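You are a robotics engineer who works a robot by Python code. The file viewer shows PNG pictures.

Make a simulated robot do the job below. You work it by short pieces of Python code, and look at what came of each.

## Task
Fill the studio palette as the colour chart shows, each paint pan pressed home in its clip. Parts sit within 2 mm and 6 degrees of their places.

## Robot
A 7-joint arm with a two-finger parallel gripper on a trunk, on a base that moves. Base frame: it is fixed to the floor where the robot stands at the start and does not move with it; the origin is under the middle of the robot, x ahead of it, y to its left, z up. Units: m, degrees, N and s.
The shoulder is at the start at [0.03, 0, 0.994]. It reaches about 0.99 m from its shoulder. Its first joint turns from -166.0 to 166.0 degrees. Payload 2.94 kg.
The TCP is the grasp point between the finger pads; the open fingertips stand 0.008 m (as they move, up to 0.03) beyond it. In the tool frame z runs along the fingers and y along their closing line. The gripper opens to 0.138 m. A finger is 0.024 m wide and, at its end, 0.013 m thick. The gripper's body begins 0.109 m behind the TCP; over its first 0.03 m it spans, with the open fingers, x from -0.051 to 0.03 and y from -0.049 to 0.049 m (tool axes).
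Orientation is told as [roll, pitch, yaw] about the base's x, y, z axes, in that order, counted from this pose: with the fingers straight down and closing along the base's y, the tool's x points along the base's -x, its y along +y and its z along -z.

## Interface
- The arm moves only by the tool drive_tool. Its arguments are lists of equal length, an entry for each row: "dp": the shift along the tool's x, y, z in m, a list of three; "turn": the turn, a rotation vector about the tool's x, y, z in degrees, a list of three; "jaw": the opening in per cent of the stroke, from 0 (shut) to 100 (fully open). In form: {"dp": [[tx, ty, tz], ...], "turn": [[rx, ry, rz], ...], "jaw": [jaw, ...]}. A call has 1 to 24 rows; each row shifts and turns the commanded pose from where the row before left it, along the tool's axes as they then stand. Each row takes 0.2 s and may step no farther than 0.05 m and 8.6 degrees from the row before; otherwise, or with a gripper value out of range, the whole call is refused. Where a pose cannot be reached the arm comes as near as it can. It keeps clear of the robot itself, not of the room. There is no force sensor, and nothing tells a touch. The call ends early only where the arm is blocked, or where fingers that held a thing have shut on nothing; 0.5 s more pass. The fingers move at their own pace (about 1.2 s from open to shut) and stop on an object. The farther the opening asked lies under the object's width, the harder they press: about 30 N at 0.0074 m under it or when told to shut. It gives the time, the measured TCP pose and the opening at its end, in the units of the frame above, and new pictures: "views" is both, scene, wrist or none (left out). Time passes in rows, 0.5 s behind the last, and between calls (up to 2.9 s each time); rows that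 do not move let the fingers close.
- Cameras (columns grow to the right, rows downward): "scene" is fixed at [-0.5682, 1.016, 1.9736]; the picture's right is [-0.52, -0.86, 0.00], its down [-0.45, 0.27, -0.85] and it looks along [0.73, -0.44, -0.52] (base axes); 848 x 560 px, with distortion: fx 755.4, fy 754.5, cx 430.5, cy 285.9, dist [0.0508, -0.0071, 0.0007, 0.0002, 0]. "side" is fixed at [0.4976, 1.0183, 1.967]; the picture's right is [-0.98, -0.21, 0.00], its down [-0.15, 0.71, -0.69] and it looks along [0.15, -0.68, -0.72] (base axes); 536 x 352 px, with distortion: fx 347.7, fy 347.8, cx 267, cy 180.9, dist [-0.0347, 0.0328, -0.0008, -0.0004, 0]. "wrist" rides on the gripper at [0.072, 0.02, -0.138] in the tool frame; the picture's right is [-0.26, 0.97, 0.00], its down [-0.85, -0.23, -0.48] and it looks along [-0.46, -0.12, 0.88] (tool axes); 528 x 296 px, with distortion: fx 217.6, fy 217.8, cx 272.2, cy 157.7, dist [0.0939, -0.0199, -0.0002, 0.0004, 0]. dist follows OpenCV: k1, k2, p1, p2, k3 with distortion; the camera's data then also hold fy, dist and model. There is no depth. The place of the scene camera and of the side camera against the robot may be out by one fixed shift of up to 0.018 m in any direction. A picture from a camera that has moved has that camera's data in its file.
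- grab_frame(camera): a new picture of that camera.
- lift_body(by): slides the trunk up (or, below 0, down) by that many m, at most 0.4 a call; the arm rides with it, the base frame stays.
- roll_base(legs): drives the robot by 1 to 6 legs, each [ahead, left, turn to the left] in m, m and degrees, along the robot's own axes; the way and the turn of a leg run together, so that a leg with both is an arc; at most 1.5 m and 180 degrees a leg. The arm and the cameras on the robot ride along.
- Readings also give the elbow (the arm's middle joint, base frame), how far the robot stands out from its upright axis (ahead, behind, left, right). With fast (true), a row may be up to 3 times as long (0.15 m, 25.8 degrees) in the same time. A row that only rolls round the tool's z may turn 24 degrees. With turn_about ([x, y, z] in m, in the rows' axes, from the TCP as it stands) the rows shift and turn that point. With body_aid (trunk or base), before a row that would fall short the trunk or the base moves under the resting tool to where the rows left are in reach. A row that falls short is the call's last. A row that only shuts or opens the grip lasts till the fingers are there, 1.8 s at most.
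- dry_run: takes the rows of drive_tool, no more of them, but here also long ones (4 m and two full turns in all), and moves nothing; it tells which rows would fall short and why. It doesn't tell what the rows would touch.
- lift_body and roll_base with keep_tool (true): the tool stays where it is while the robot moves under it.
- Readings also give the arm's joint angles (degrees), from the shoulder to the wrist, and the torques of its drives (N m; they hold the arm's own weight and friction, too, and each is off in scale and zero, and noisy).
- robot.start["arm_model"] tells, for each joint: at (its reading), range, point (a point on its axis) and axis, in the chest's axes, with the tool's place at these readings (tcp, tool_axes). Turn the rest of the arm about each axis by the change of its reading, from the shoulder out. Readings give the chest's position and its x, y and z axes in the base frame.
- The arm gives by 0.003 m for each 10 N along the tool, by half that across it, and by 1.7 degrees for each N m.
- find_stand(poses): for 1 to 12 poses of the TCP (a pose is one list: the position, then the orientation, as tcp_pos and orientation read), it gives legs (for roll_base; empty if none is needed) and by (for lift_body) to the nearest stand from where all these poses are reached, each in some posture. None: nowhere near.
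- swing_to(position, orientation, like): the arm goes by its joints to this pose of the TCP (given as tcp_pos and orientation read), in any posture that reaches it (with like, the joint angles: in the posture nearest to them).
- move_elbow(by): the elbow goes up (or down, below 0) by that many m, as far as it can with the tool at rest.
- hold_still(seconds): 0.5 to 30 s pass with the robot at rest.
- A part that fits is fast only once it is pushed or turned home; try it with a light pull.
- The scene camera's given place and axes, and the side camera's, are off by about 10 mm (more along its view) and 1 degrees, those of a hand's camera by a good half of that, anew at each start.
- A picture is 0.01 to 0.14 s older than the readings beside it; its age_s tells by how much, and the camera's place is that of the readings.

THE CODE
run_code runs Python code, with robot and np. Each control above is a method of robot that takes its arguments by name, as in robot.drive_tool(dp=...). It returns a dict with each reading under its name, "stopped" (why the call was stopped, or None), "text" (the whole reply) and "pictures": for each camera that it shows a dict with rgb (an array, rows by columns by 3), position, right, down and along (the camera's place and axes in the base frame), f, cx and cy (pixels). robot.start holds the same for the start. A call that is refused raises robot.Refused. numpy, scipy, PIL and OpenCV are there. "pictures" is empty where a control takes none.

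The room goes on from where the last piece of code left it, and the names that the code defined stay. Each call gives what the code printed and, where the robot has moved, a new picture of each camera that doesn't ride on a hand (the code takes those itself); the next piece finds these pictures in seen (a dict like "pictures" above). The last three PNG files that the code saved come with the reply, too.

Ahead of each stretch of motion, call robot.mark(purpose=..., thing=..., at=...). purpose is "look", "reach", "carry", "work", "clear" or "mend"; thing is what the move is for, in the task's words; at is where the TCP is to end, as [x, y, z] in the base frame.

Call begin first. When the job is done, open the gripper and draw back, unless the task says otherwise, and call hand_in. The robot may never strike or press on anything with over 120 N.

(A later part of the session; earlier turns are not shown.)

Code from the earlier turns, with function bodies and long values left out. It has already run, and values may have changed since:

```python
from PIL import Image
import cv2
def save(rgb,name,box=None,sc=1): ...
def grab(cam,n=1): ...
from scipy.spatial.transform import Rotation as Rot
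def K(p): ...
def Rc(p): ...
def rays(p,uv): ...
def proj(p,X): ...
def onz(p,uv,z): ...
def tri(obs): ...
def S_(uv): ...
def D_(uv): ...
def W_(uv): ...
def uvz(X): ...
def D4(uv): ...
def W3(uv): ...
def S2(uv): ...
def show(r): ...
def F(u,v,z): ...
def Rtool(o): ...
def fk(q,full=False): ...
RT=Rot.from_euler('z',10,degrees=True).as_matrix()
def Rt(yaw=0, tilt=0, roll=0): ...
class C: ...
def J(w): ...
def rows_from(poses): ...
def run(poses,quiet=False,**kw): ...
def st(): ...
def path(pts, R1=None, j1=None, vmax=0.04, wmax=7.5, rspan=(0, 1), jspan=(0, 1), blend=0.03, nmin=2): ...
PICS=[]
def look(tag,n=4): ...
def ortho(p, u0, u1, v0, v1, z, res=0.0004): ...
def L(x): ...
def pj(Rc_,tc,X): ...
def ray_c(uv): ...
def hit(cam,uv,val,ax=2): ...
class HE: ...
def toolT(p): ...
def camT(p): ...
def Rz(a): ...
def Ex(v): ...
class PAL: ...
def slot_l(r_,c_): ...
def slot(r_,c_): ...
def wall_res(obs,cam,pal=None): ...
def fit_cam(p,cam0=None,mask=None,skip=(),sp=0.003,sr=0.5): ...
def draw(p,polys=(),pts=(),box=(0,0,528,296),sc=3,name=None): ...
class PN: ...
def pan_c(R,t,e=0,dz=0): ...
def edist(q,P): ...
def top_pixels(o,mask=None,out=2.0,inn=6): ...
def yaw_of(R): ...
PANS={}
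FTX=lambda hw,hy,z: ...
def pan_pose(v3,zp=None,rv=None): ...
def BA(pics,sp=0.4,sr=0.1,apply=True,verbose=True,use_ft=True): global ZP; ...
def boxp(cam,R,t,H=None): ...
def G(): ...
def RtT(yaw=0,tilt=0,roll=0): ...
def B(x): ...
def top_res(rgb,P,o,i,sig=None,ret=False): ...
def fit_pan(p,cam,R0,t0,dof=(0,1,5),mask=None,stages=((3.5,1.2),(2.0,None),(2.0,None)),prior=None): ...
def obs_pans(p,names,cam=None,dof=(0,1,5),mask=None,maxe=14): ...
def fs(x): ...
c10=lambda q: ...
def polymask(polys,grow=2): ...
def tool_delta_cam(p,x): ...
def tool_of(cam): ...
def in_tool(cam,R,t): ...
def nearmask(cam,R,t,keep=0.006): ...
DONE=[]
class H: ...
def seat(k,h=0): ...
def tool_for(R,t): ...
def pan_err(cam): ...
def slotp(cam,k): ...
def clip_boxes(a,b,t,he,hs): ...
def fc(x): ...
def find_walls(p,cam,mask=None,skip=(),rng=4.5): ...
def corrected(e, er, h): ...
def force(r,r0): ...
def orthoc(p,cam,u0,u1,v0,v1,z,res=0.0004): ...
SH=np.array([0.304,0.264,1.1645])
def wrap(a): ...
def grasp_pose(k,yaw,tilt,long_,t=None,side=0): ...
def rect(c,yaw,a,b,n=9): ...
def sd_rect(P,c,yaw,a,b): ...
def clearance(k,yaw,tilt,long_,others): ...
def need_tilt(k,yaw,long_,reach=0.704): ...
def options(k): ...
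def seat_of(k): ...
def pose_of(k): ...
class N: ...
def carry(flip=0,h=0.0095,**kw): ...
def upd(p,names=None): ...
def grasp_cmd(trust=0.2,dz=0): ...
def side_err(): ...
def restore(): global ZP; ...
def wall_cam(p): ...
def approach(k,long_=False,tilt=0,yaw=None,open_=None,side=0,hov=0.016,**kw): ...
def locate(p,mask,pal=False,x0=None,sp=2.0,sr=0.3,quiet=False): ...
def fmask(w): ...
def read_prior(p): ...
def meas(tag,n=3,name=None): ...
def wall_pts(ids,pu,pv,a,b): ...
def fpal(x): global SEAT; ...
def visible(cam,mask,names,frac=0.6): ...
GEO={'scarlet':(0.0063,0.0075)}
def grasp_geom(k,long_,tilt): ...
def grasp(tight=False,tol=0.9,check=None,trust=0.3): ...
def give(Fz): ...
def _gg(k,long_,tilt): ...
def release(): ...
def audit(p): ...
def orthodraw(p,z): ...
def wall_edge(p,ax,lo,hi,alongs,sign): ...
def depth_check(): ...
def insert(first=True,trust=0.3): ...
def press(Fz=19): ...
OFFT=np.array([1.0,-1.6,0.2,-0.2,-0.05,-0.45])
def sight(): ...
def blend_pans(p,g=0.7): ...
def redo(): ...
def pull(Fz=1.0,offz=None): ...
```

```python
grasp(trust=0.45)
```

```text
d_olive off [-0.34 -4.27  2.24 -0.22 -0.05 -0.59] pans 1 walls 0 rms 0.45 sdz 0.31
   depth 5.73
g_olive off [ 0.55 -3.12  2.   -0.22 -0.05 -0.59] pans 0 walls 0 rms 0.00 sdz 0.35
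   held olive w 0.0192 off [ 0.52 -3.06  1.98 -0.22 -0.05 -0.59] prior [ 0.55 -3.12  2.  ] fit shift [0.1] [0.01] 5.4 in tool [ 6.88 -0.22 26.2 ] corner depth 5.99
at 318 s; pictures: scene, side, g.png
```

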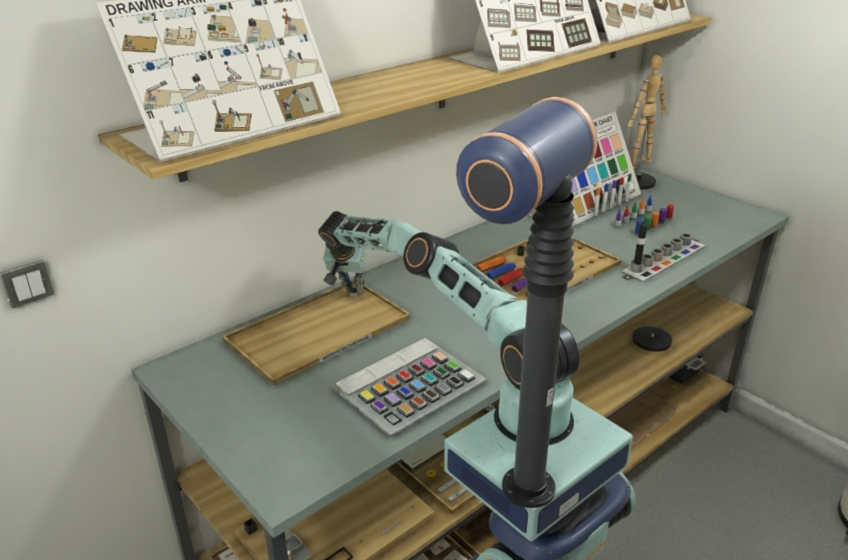

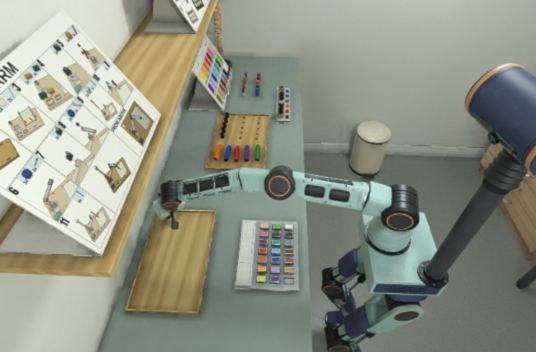

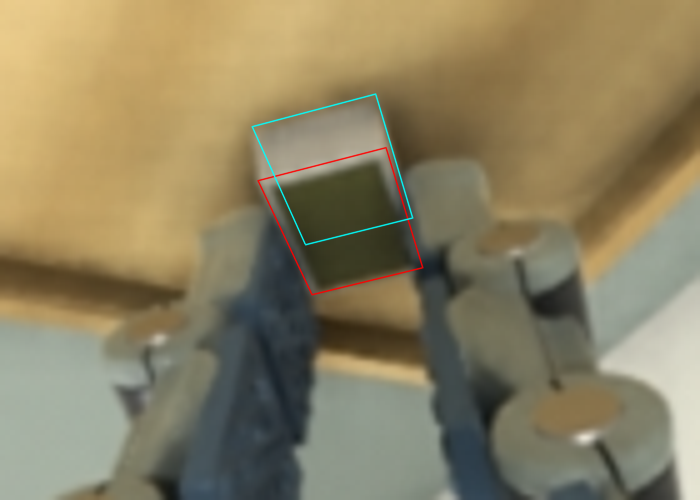

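```python
D=0.14;H.flip=0;OFFP=np.array([0.4,0.5,1.4])
Q,s_=tool_for(*seat('olive',0.04));s_=s_-OFFP/1000;cur=uvz(C.p)
print(s_, np.linalg.norm(s_+[D,0,-0.04]-Q[:,2]*0.272-SH))
ps=path([B(cur+[0,0,0.045]),B(s_+[D,0,0])],B(Q),rspan=(0.1,0.95),blend=0.05)
print(len(ps))
print(robot.dry_run(**rows_from(ps+[(B(s_+[D,0,-0.046]),B(Q),0)]))['text'])
ps0=path([B(cur+[0,0,0.045]),B(s_)],B(Q),rspan=(0.1,0.95),blend=0.05)
print(robot.dry_run(**rows_from(ps0+[(B(s_+[0,0,-0.046]),B(Q),0)]))['text'])
print(C.r['text'])
```

```text
[0.6098 0.3551 0.9364] 0.32609607550191433
14
every row is in reach
would fall short: row 14, 15, 16, 17 (row 14: joint 4 at its end (1 is at the shoulder); short by 0.02 m and 2.0 degrees; the last pose is in reach with the trunk moved by -0.25 m; with body_aid the robot looks for a place from which the rows are in reach)
time_s: 317.7
tcp_pos: [1.0567, 0.3019, 0.8949]
orientation: [0.2, -29.4, -39.3]
width: 0.0192
joint angles: [11.9, 80.4, 32.7, 29.6, -60.7, 59.1, 64.4]
joint torques: [-0.68, -25.83, 2.13, -7.59, -0.72, -0.37, -0.01]
elbow: [0.6118, 0.3194, 1.1939]
joints allow a turn about the tool's z of: [110.0, -240.0]
trunk travel left (down, up): [-0.385, 0.069]
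robot x, y, heading: [0.2244, 0.3076, 9.9]
stands out: [0.851, 0.283, 0.283, 0.283]
chest position: [0.2252, 0.3084, 1.1645]
chest axes: [[0.9847, 0.1743, -0.0001], [-0.1743, 0.9847, 0.0], [0.0001, 0.0, 1.0]]
at 318 s; pictures: scene, side
```

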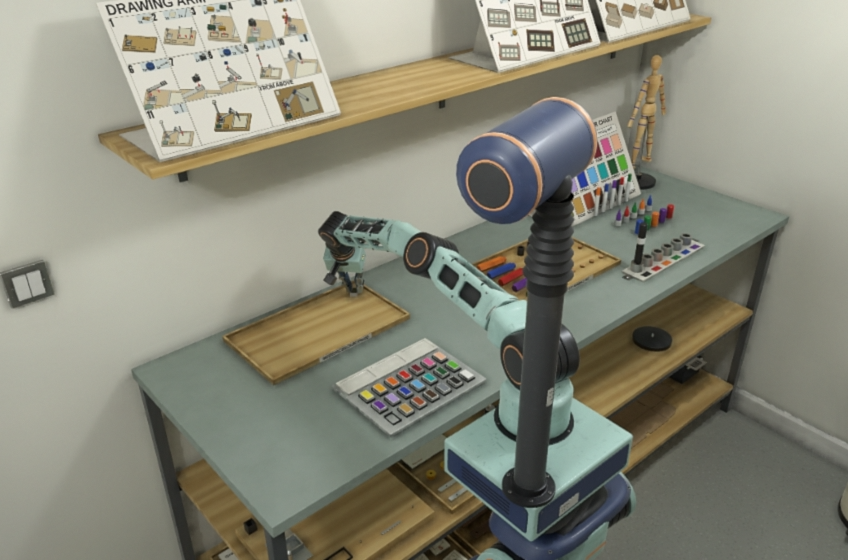

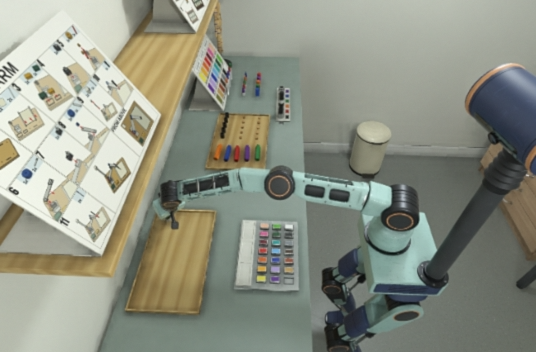

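```python
robot.mark(purpose='carry',thing='olive paint pan',at=L(B(s_-[0,0,0.04])))
run(ps); r_before=C.r
r=robot.roll_base(legs=[[-D,0,0]]); C.r=r
print(r['text'])
print('before',r_before['tcp_pos'],r_before['orientation'],r_before['robot x, y, heading'])
C.p=C.p+B(np.array([-D,0,0]))
print('cmd',C.p,'reading-cmd (uvz mm)',RT.T@(np.array(r['tcp_pos'])-C.p)*1000)
p=look('high_olive',3);cam=tool_delta_cam(p,np.r_[OFFP,0,0,0])
draw(p,[(pj(*cam,pan_c(*seat_of(k))),(255,255,0)) for k in DONE]+boxp(cam,*pan_err(cam)[2:]),sc=2,name='p.png')
```

```text
t 321.0 cmd [0.7498 0.3551 0.9364] err mm [ 2.6 -0.3  1. ] deg [ 0.03  0.09 -0.03] w 0.0192 q [20.8, 27.7, 41.0, 136.5, -109.6, 25.3, 117.2] tq [-0.59, -11.82, 2.37, -4.96, -0.34, 0.25, -0.03] chest z 1.1642 []
time_s: 322.5
tcp_pos: [0.5424, 0.4556, 0.937]
orientation: [-0.1, -29.4, 10.0]
width: 0.0192
joint angles: [20.8, 27.6, 41.0, 136.6, -109.4, 25.2, 117.0]
joint torques: [-0.7, -12.02, 3.17, -4.6, -0.46, 0.49, 0.1]
elbow: [0.3081, 0.2765, 1.4722]
trunk travel left (down, up): [-0.384, 0.069]
robot x, y, heading: [0.0892, 0.2805, 10.4]
stands out: [0.501, 0.283, 0.283, 0.283]
chest position: [0.0882, 0.2824, 1.1651]
chest axes: [[0.9847, 0.1744, 0.0002], [-0.1744, 0.9847, 0.0], [-0.0002, 0.0, 1.0]]
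before [0.6793, 0.4801, 0.9374] [0.0, -29.5, 10.0] [0.2244, 0.3076, 9.9]
cmd [0.5389 0.4556 0.9364] reading-cmd (uvz mm) [ 3.4867 -0.6524  0.5931]
at 323 s; pictures: scene, side, p.png
```

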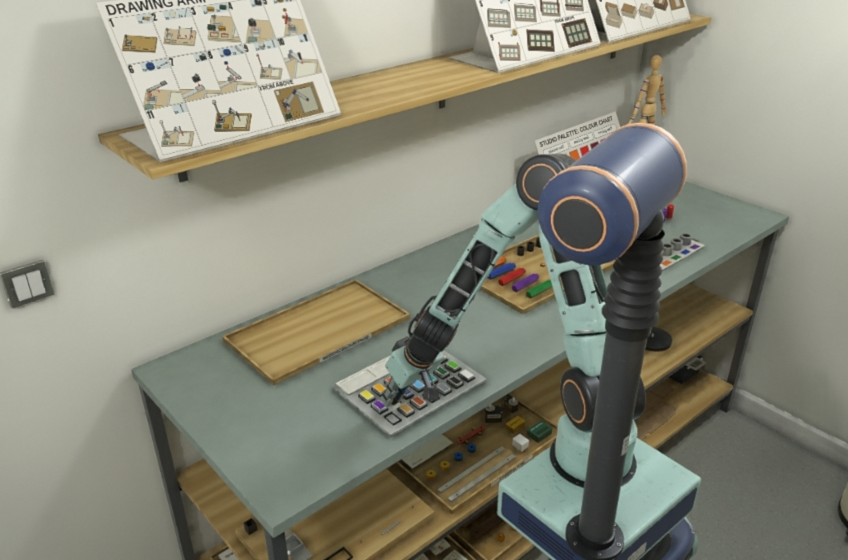

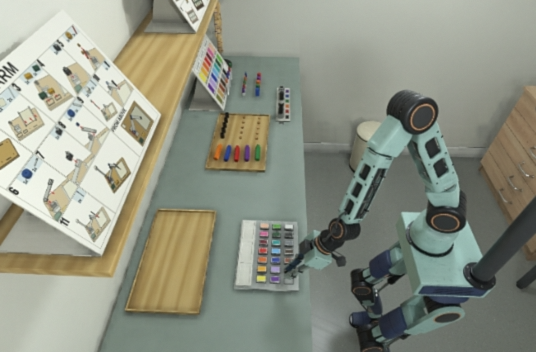

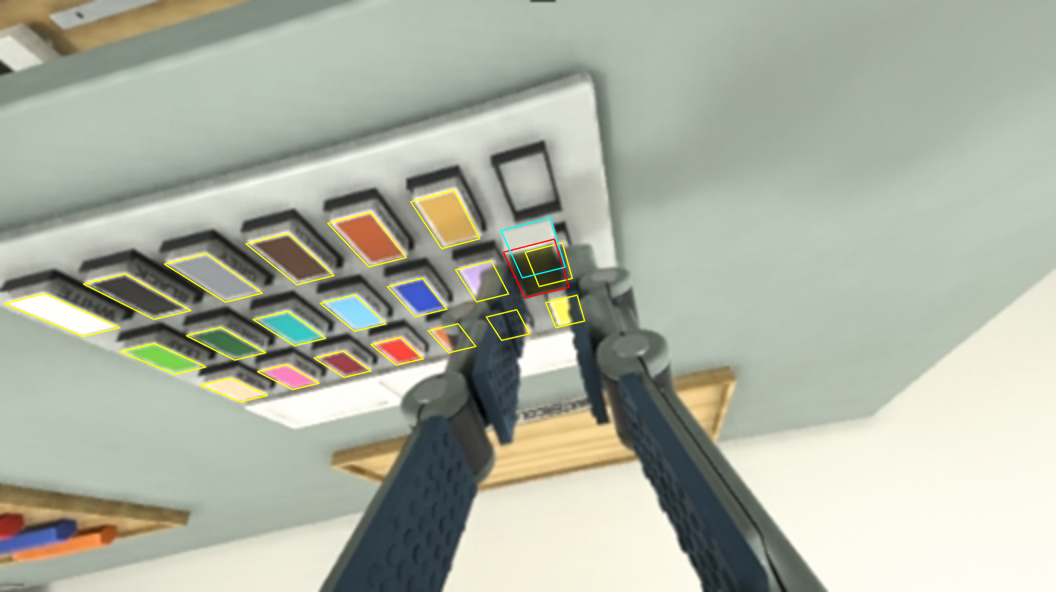

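```python
_vis=visible
def visible(cam,mask,ks):
    out=_vis(cam,mask,ks)
    if H.k:
        hull=cv2.convexHull(np.vstack([q for q,c in boxp(cam,*pan_err(cam)[2:])]).astype(np.float32))
        out=[k for k in out if cv2.intersectConvexConvex(hull,cv2.convexHull(pj(*cam,pan_c(*pose_of(k))).astype(np.float32)))[0]<2]
    return out
cam=locate(p,H.mask,pal=True,x0=np.r_[2.5,-0.8,0.5,0,0,0],sp=3.0)
print(pan_err(cam)[:2]);audit(p)
print('slip',fit_pan(p,cam,*pan_err(cam)[2:],dof=(0,),mask=H.mask)[2:4])
```

```text
high_olive off [ 2.19 -1.28  0.49 -0.11 -0.22 -0.14] pans 14 walls 0 rms 0.71 sdz 0.19
(array([ 1.888 , -1.8478, 39.1161]), array([-0.1133, -0.2191, -0.137 ]))
  others: umber(0.0,0.0) cobalt(-0.1,-0.0) grey(-0.1,0.0) black(0.0,-0.0) sky(0.3,-0.1) ochre(-0.0,0.0) rose(-0.2,-0.0) white(0.0,-0.0) scarlet(-0.1,-0.0) peach(0.1,0.1) sienna(0.0,0.1) teal(0.1,-0.1) leaf(-0.0,0.1) wine(-0.0,-0.1)
slip (array([0.3425]), np.float64(10.454040318091307))
at 323 s; pictures: none, as the robot has not moved
```

```python
OFFP=np.array([1.5,-0.5,1.0])
Q,s_=tool_for(*seat('olive',0.0095));s_=s_-OFFP/1000
run(path([B(s_)],B(Q),vmax=0.02));H.x=None
meas('over',name='p.png')
p=PICS[-1];draw(p,boxp(p['cam'],*pan_err(p['cam'])[2:]),box=(200,80,340,180),sc=5,name='g.png');
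```

```text
t 323.9 cmd [0.6087 0.3561 0.9063] err mm [ 2.5 -1.8  1.4] deg [-0.06 -0.01 -0.08] w 0.0192 q [21.1, 34.4, 41.5, 136.7, -118.8, 30.6, 124.2] tq [-0.78, -12.44, 3.33, -4.18, -0.39, 0.52, 0.0] chest z 1.1651 []
  over ERR [-0.57 -0.91  8.87] [-0.08 -0.24 -0.09] | slip [0.38] 10.0 | off [ 0.82 -1.36  0.34 -0.08 -0.24 -0.09] pans 9 walls 0 rms 0.94 sdz 0.20
at 324 s; pictures: scene, side, p.png, g.png
```

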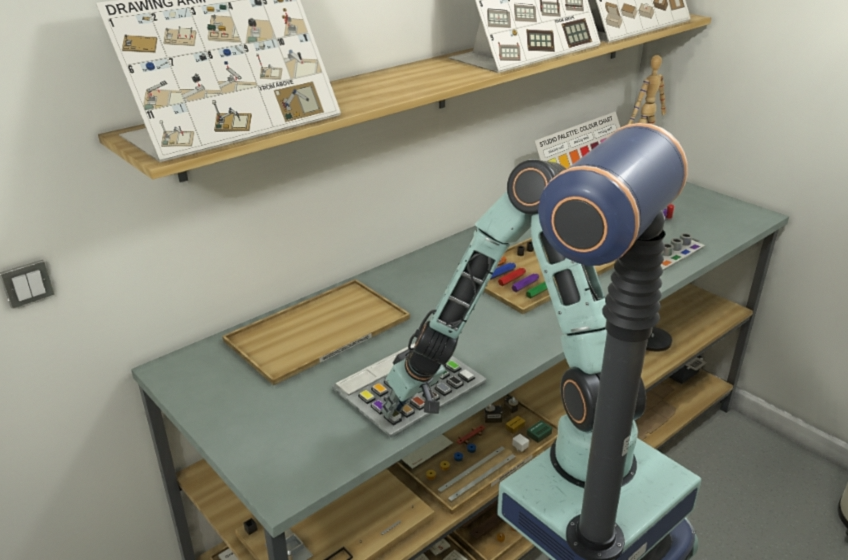

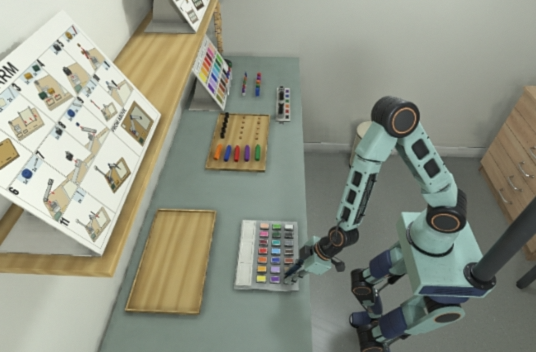

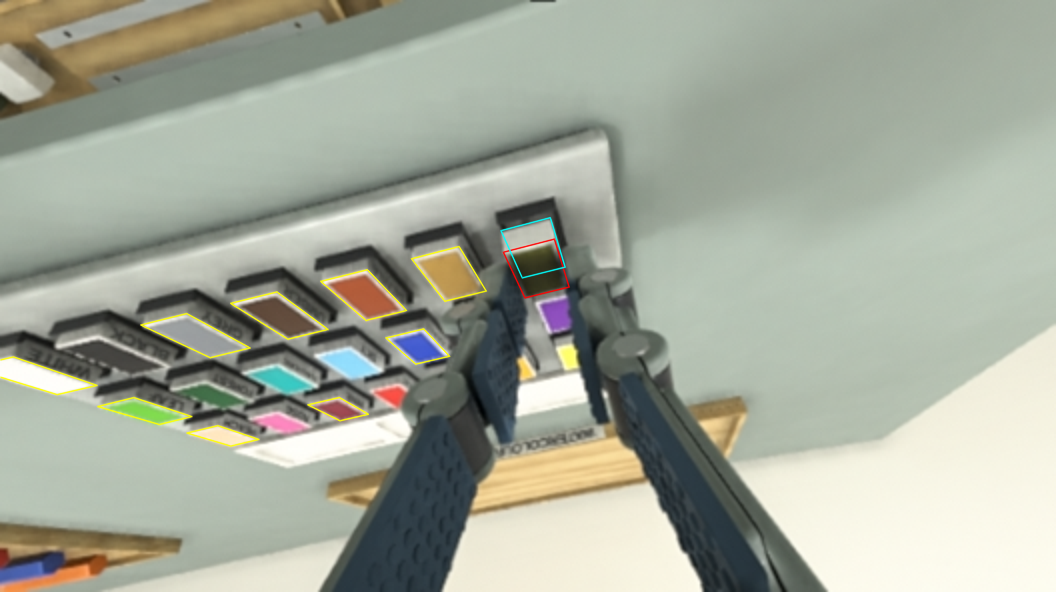

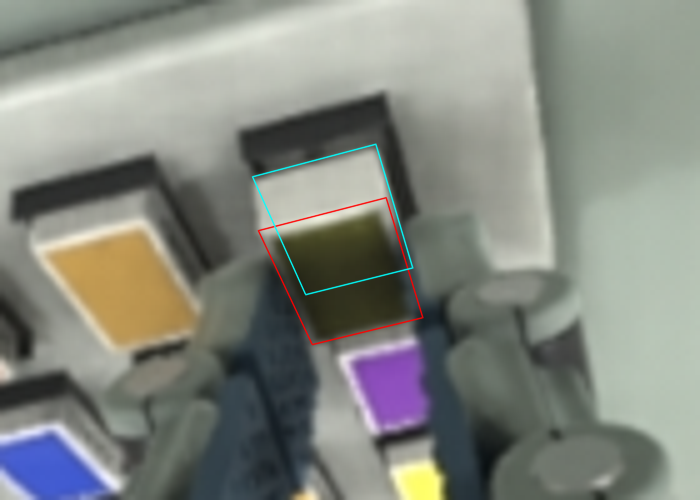

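```python
H.t=H.t+H.R[:,0]*0.0002;H.slip0=H.slip0-0.2;H.e=H.e+[0.2,0,0]
OFFP=np.array([1.2,-1.0,0.9])
insert(trust=0.3)
p=PICS[-1];draw(p,boxp(p['cam'],*seat_of('olive')),box=(200,80,340,180),sc=5,name='g.png');print(H.x)
```

```text
mouth ERR [ 0.92 -0.13  3.2 ] [-0.1  -0.27 -0.05] | slip [-0.01] 9.7 | off [ 1.89 -1.18  0.6  -0.13 -0.55 -0.22] pans 7 walls 0 rms 1.25 sdz 0.19
  press ERR [ 0.29  0.08 -0.27] [-0.05 -0.24 -0.03] | slip [0.04] 9.0 | off [ 1.1  -1.09  5.35 -0.07 -0.52 -0.2 ] pans 6 walls 0 rms 0.95 sdz 0.24
    press force [-2.5 -0.1 13.4] off the line of sight [-0.04  0.13]
[ 1.8888 -1.1828  0.6015 -0.1252 -0.5466 -0.2206]
at 326 s; pictures: scene, side, g.png
```

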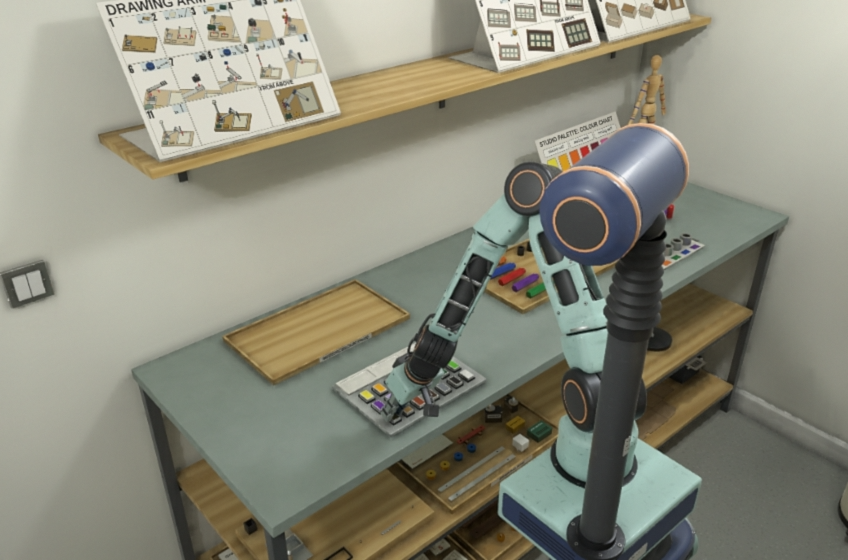

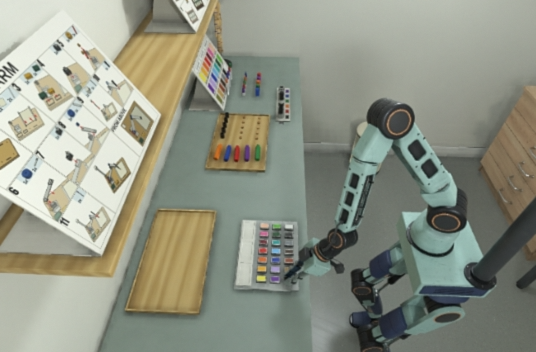

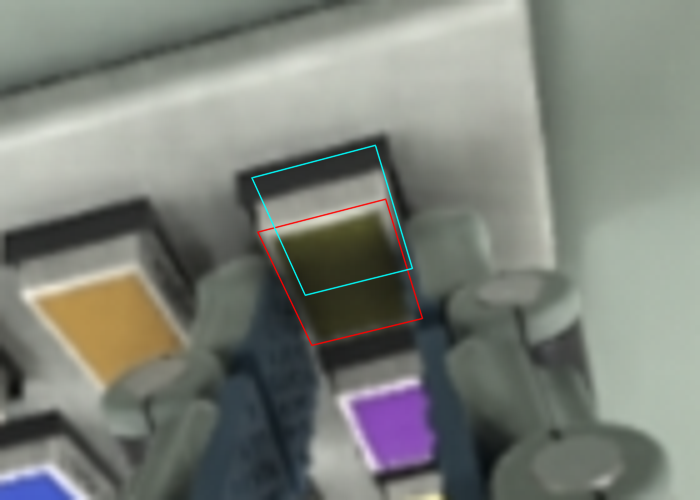

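```python
pull(1.0,offz=0.8); release()
```

```text
pull ERR [ 0.54 -0.03 -0.41] [-0.02 -0.17 -0.12] | slip [0.03] 9.2 | off [ 2.2  -1.3   0.41 -0.05 -0.45 -0.29] pans 6 walls 0 rms 1.02 sdz 0.24
    pull force [ 4.2  1.3 -3.8] moved [ 0.25 -0.11 -0.14] held back -0.2
Traceback (most recent call last):
  File "code121", line 1, in <module>
    pull(1.0,offz=0.8); release()
    ~~~~^^^^^^^^^^^^^^
  File "code96", line 9, in pull
    assert np.abs(e2-H.e1).max()<0.2,'came up'
           ^^^^^^^^^^^^^^^^^^^^^^^^^
AssertionError: came up
at 327 s; pictures: scene, side, p.png
```

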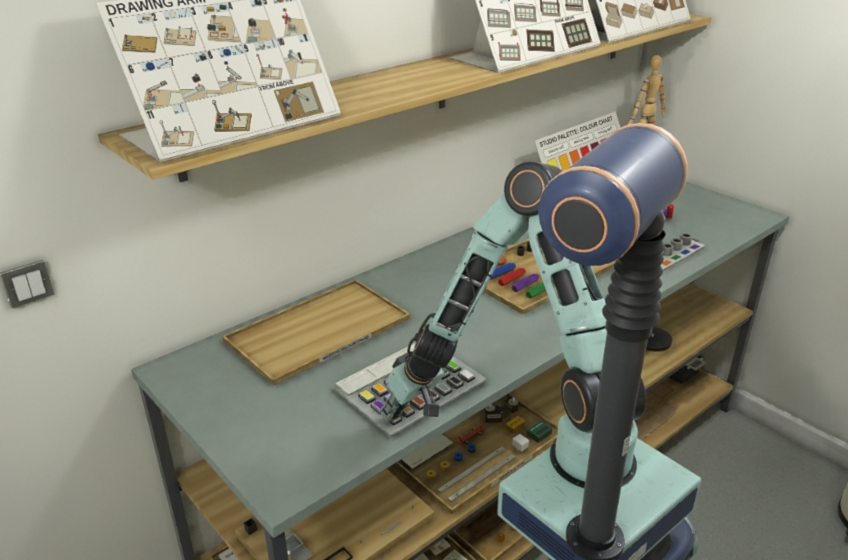

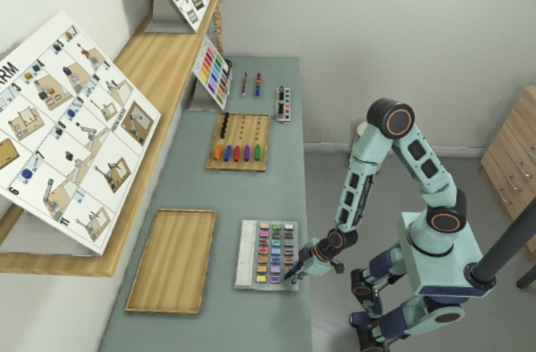

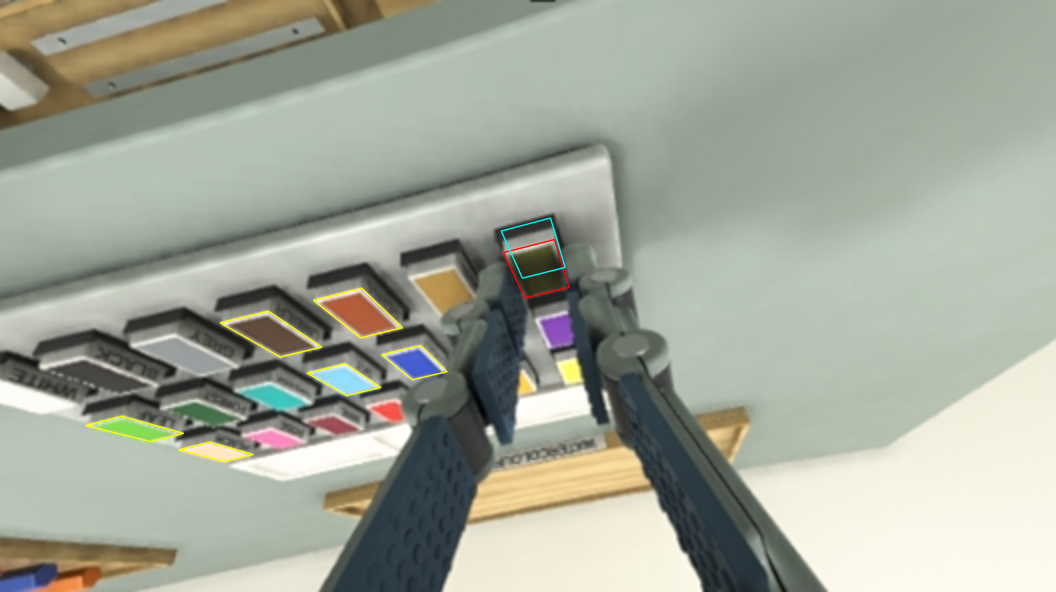

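```python
pa=[q for q in PICS if q['tag']=='press_olive'][-1];pb=look('pull2_olive',6)
def shift(a,b,box):
    g=lambda p:cv2.cvtColor(p['rgb'].astype(np.float32),cv2.COLOR_RGB2GRAY)
    A=g(a)[box[1]:box[3],box[0]:box[2]];W=np.array([[1,0,box[0]],[0,1,box[1]]],np.float32)
    c,W=cv2.findTransformECC(A,g(b),W,cv2.MOTION_TRANSLATION,(3,100,1e-7),None,3)
    return np.round(W[:,2]-box[:2],3),round(c,4)
for n,box in dict(clipfront=(242,102,282,114),pan=(254,120,278,132),corner=(285,65,312,90),ochre=(196,116,236,140),sienna=(150,128,200,170),violet=(268,154,284,176),black=(15,160,70,195)).items():
    print(n,shift(pa,pb,box))
```

```text
clipfront (array([-0.084, -0.078]), 0.9984)
pan (array([-0.248,  0.133]), 0.9985)
corner (array([-0.06 , -0.103]), 0.9992)
ochre (array([0.017, 0.01 ]), 0.9993)
sienna (array([0.035, 0.052]), 0.9978)
violet (array([ 0.047, -0.017]), 0.9913)
black (array([0.129, 0.186]), 0.9923)
at 327 s; pictures: none, as the robot has not moved
```

```python
release()
p=PICS[-1];draw(p,boxp(p['cam'],*seat_of('olive')),box=(200,80,340,180),sc=5,name='g.png');
```

```text
released olive w 0.0238 pan off seat [ 0.09 -0.02 -0.39] 9.2 off [ 2.84 -1.97  0.43 -0.12 -0.42 -0.24] pans 8 walls 0 rms 0.84 sdz 0.13
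  others: umber(-0.0,0.0) cobalt(-0.2,0.0) sky(0.2,-0.1) peach(-0.0,0.0) violet(0.0,-0.1) sienna(-0.0,0.0) leaf(-0.0,0.0) lemon(0.2,0.1)
at 329 s; pictures: scene, side, g.png
```

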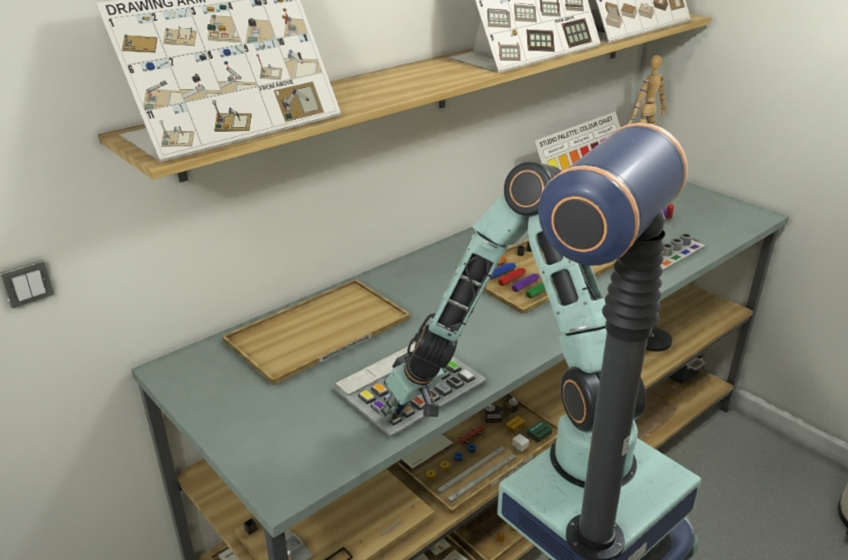

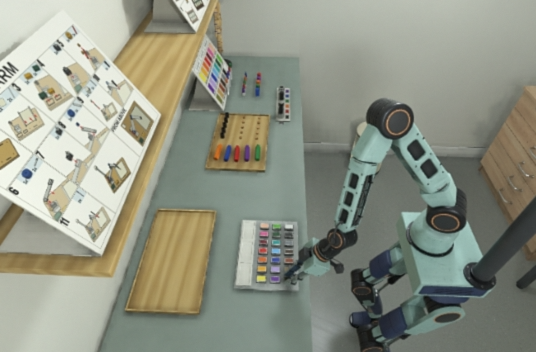

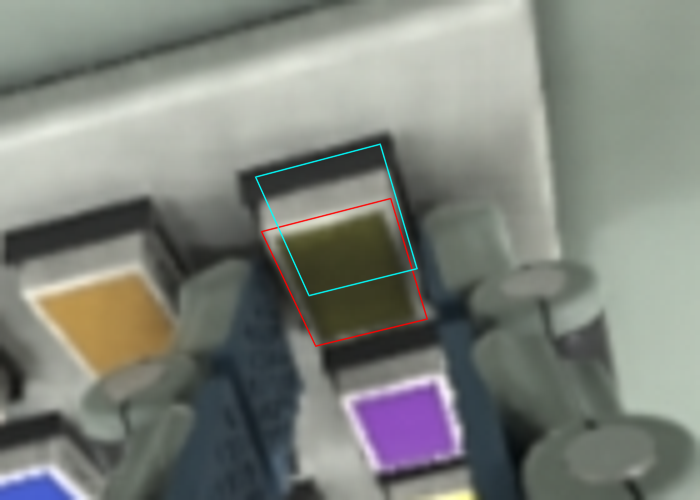

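```python
cur=uvz(C.p);Q0=RT.T@C.R
Qe=Rot.from_rotvec([0,np.radians(17),0]).as_matrix()@Q0; e_=cur+[0.0,0.0,0.125]
print('tilt',np.degrees(np.arccos(-Qe[2,2])))
cam=(Qe@HE.R,e_+Qe@HE.t);px=np.vstack([pj(*cam,pan_c(*seat_of(k))) for k in DONE]);print(px.min(0),px.max(0))
ps=path([B(e_)],B(Qe),100,vmax=0.022,rspan=(0.25,1),jspan=(0.3,0.8))
d=robot.dry_run(**rows_from(ps))['text'];print(len(ps),d)
assert 'every row' in d and px.min()>2
robot.mark(purpose='clear',thing='studio palette',at=L(B(e_)))
run(ps)
p=look('final',6)
m=np.zeros_like(fmask(0.03)) if not fmask(0.03)[5,5] else np.ones_like(fmask(0.03))
cam=locate(p,m,pal=True,x0=np.r_[1.5,-1,0.6,0,0,0],sp=3.0);audit(p)
draw(p,[],sc=3,name='p.png')
draw(p,[(pj(*cam,pan_c(*seat_of(k))),(255,0,0)) for k in DONE],box=(0,0,330,190),sc=4,name='g.png');
```

```text
tilt 12.305905780619643
[82.0966 71.239 ] [289.6822 185.2854]
8 every row is in reach
t 330.7 cmd [0.6084 0.3569 1.021 ] err mm [ 2.9 -0.2  2.4] deg [-0.05  0.21  0.11] w 0.1376 q [38.4, 25.5, 61.6, 119.0, -39.8, 43.0, 46.6] tq [-1.12, -10.06, 3.7, -6.62, -0.29, -0.13, 0.08] chest z 1.1636 []
final off [ 2.67 -1.24  2.44 -0.06 -0.12  0.11] pans 20 walls 0 rms 0.58 sdz 0.26
  others: umber(0.1,-0.1) cobalt(-0.0,-0.1) amber(-0.1,0.2) grey(-0.1,-0.0) black(0.2,-0.0) sky(-0.0,-0.0) ochre(-0.1,0.2) white(-0.3,0.2) scarlet(-0.1,-0.1) peach(0.2,0.3) violet(0.1,-0.1) lilac(-0.0,0.2) sienna(0.1,-0.0) teal(0.0,-0.0) leaf(0.1,0.1) orange(-0.1,-0.0) wine(-0.1,-0.2) forest(0.1,-0.1) lemon(0.0,-0.1) olive(0.1,-0.0)
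at 331 s; pictures: scene, side, p.png, g.png
```

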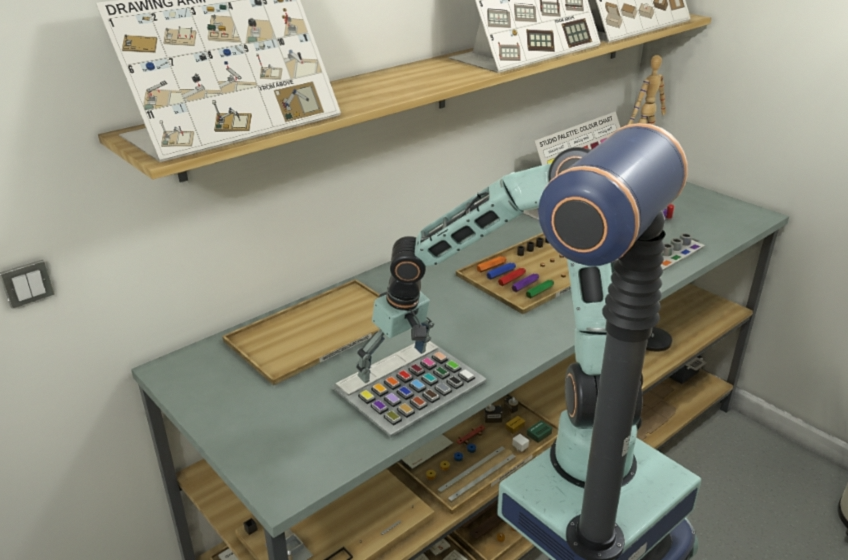

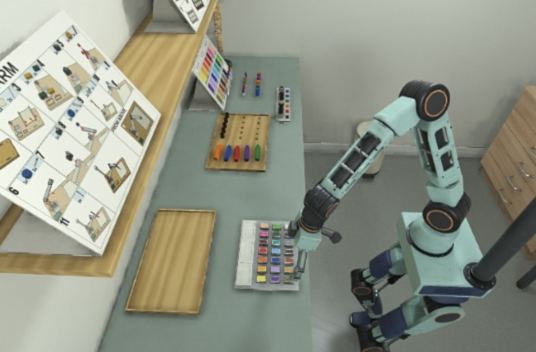

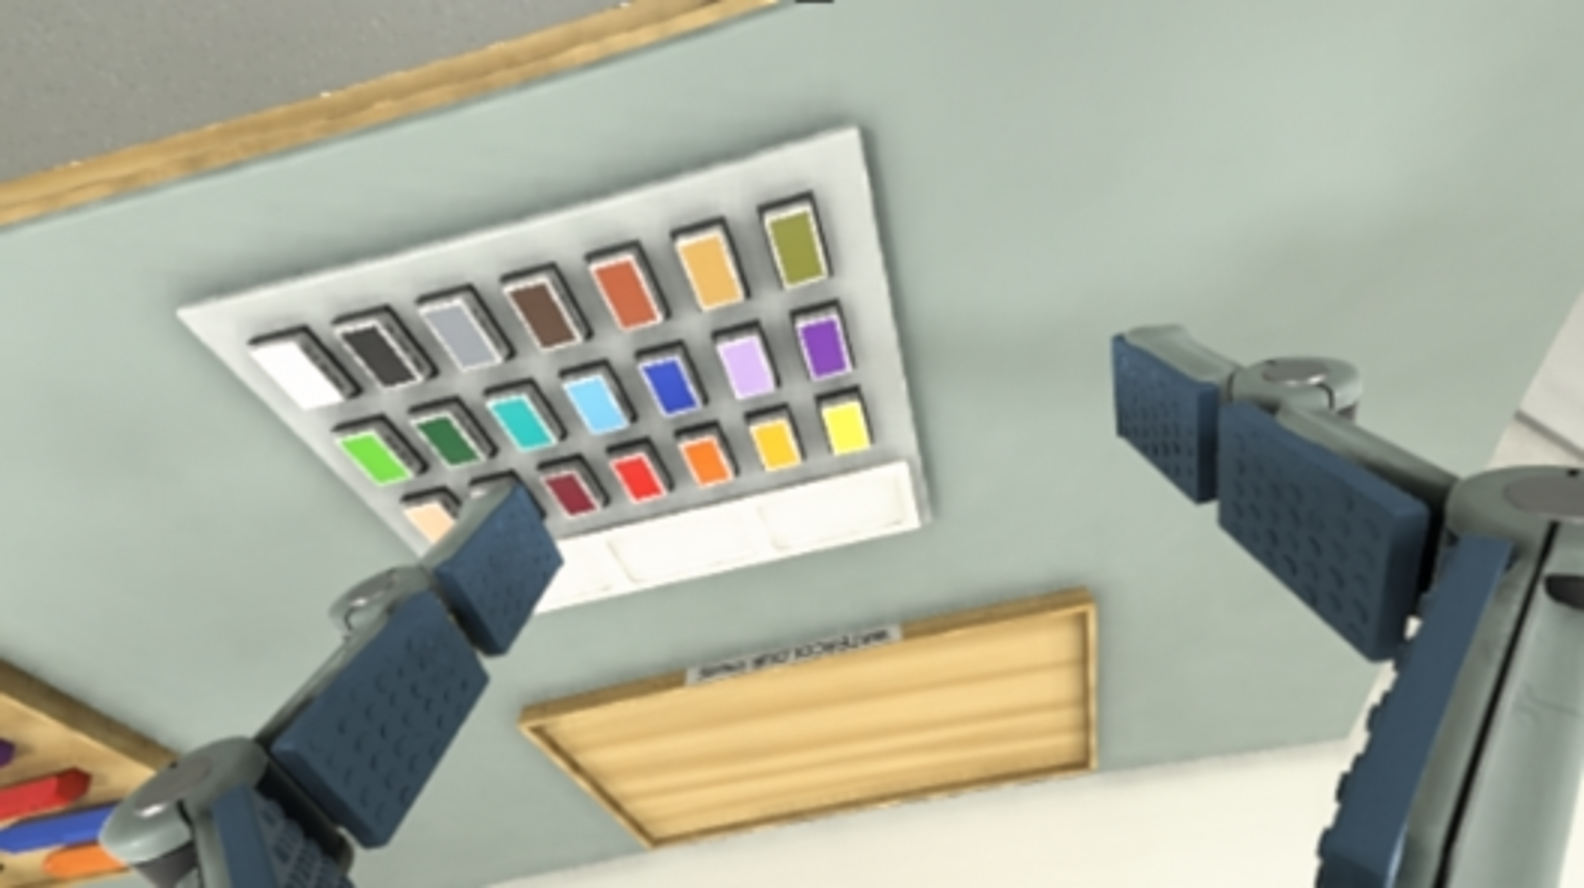

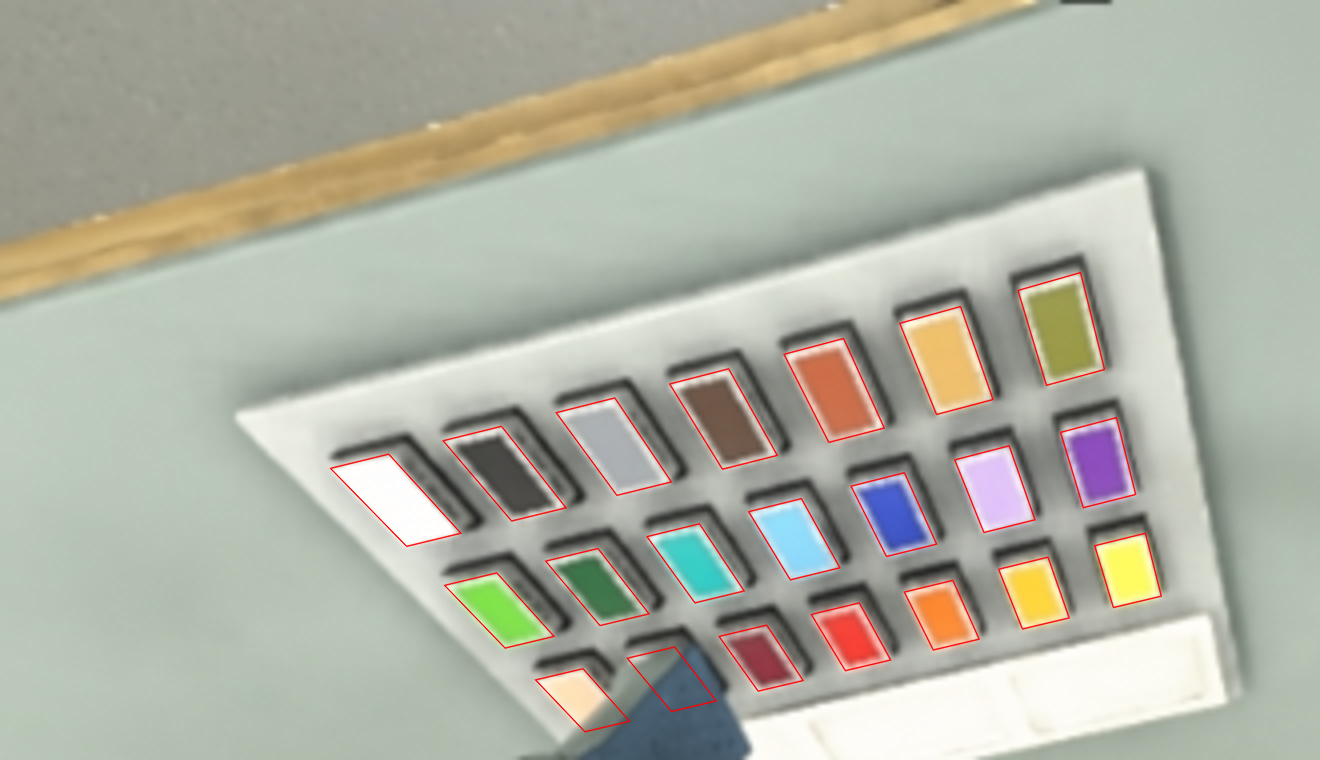

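```python
s0=robot.start['pictures']['scene']['rgb'];s1=grab('scene',6)['rgb'];d0=robot.start['pictures']['side']['rgb'];d1=grab('side',6)['rgb']
U=lambda a:Image.fromarray(np.clip(a,0,255).astype(np.uint8))
im=Image.new('RGB',(1560,720))
im.paste(U(s0).crop((525,105,655,235)).resize((720,720),Image.LANCZOS),(0,0))
im.paste(U(s1).crop((325,315,495,460)).resize((840,720),Image.LANCZOS),(720,0));im.save('h.png')
im=Image.new('RGB',(1696,912));im.paste(U(s0),(0,0));im.paste(U(s1),(848,0));im.paste(U(d0),(0,560));im.paste(U(d1),(848,560));im.save('p.png')
p=PICS[-1];print({k:round(float(fit_pan(p,p['cam'],*seat_of(k),mask=m)[2][2]),1) for k in p['sobs']})
```

```text
{'umber': 0.1, 'cobalt': 0.1, 'amber': -0.4, 'grey': -0.0, 'black': -0.2, 'sky': 0.0, 'ochre': 0.3, 'white': -0.9, 'scarlet': 0.3, 'peach': -1.6, 'violet': -0.2, 'lilac': -0.5, 'sienna': 0.4, 'teal': 0.1, 'leaf': 0.9, 'orange': 0.4, 'wine': 0.2, 'forest': -0.0, 'lemon': 1.0, 'olive': 0.2}
at 331 s; pictures: h.png, p.png
```

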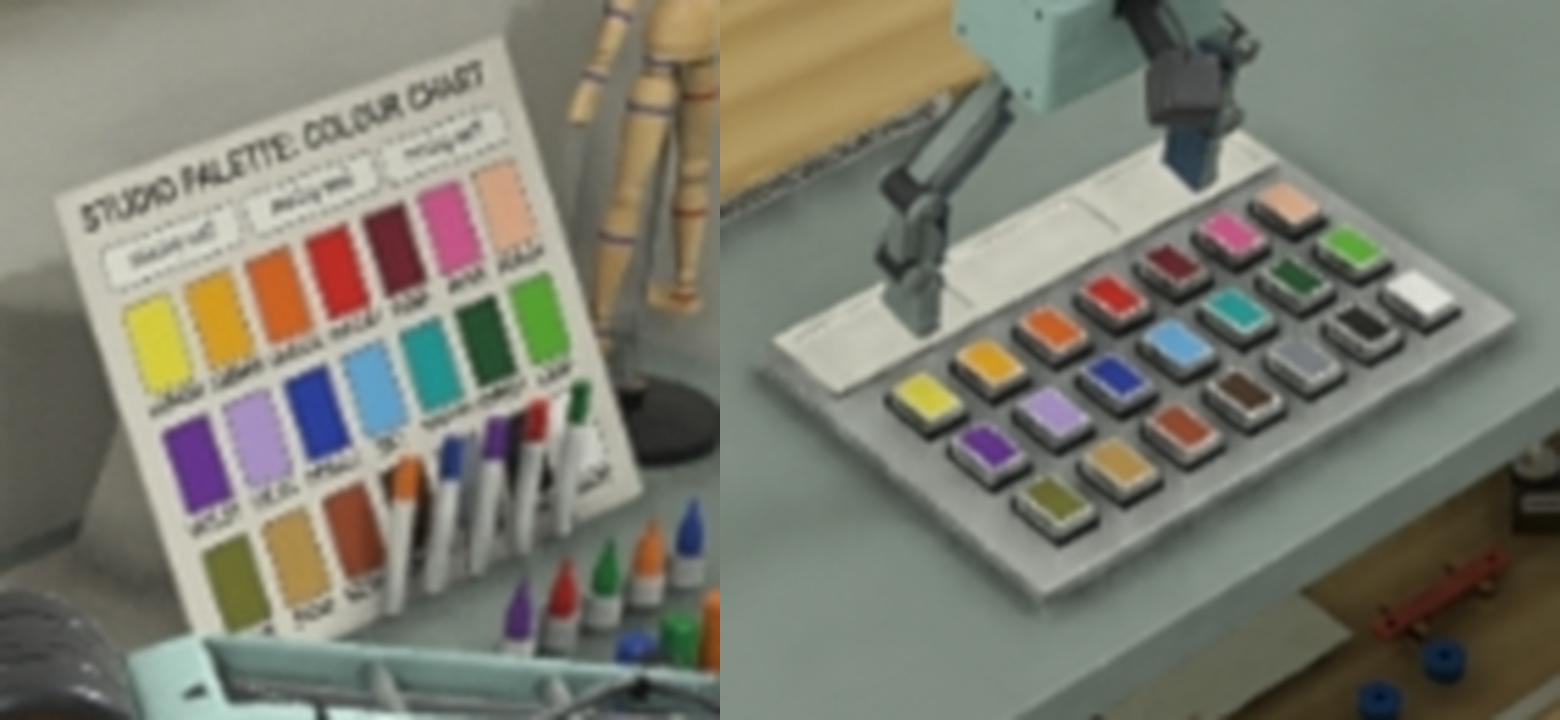

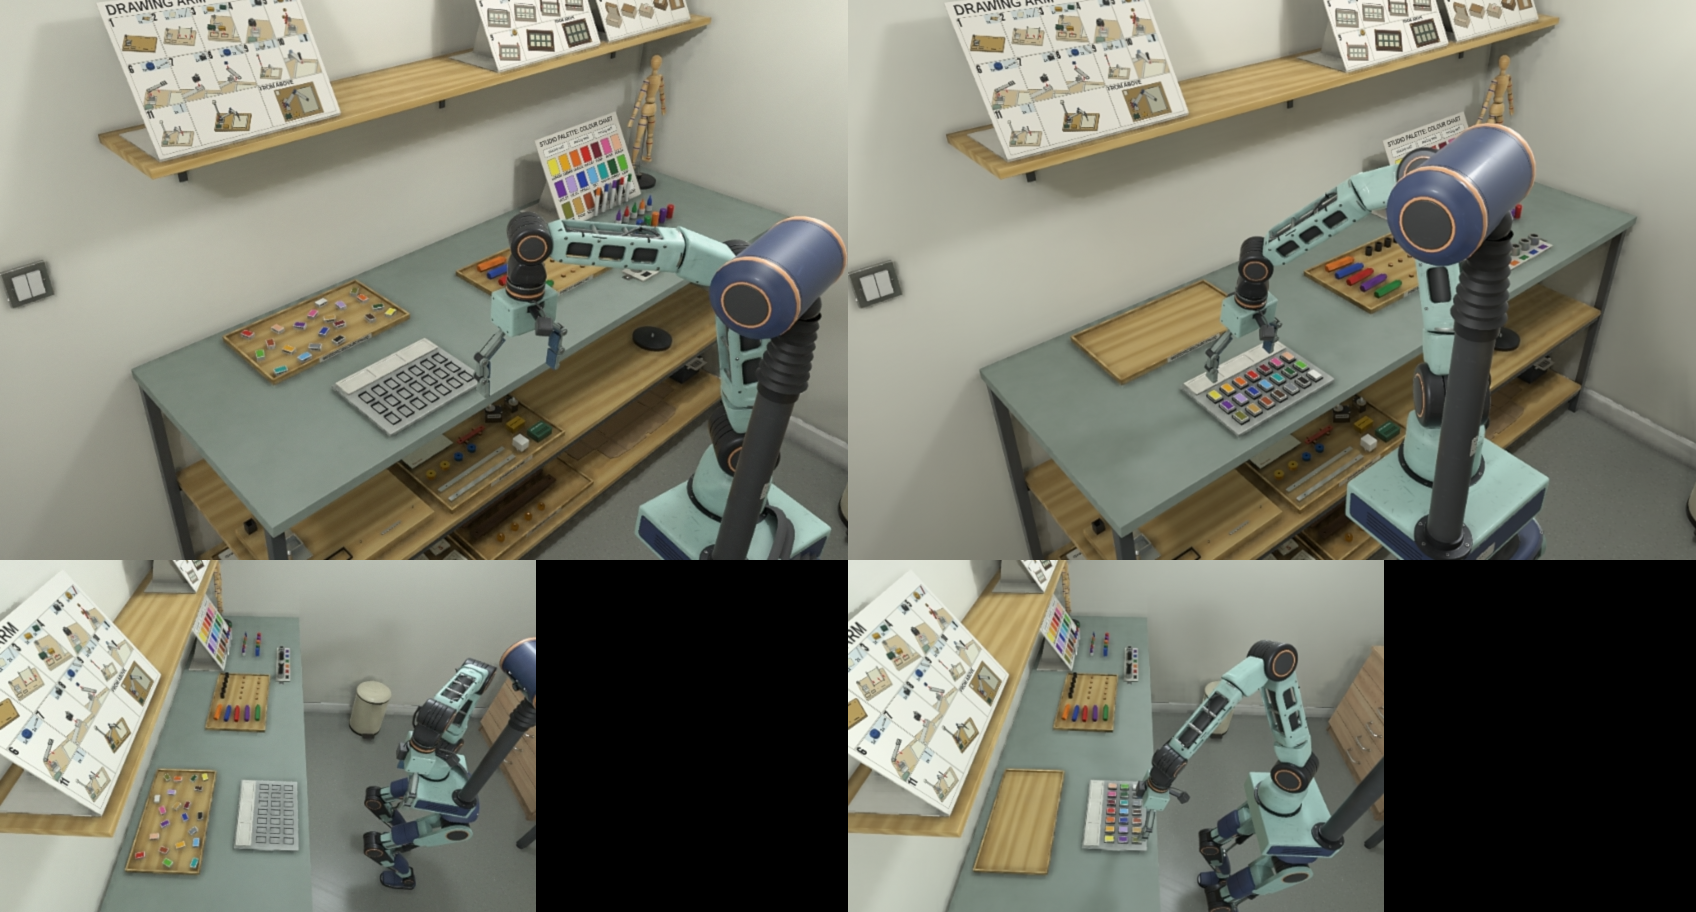

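Request:
hand_in()

```text
Handed in.
```

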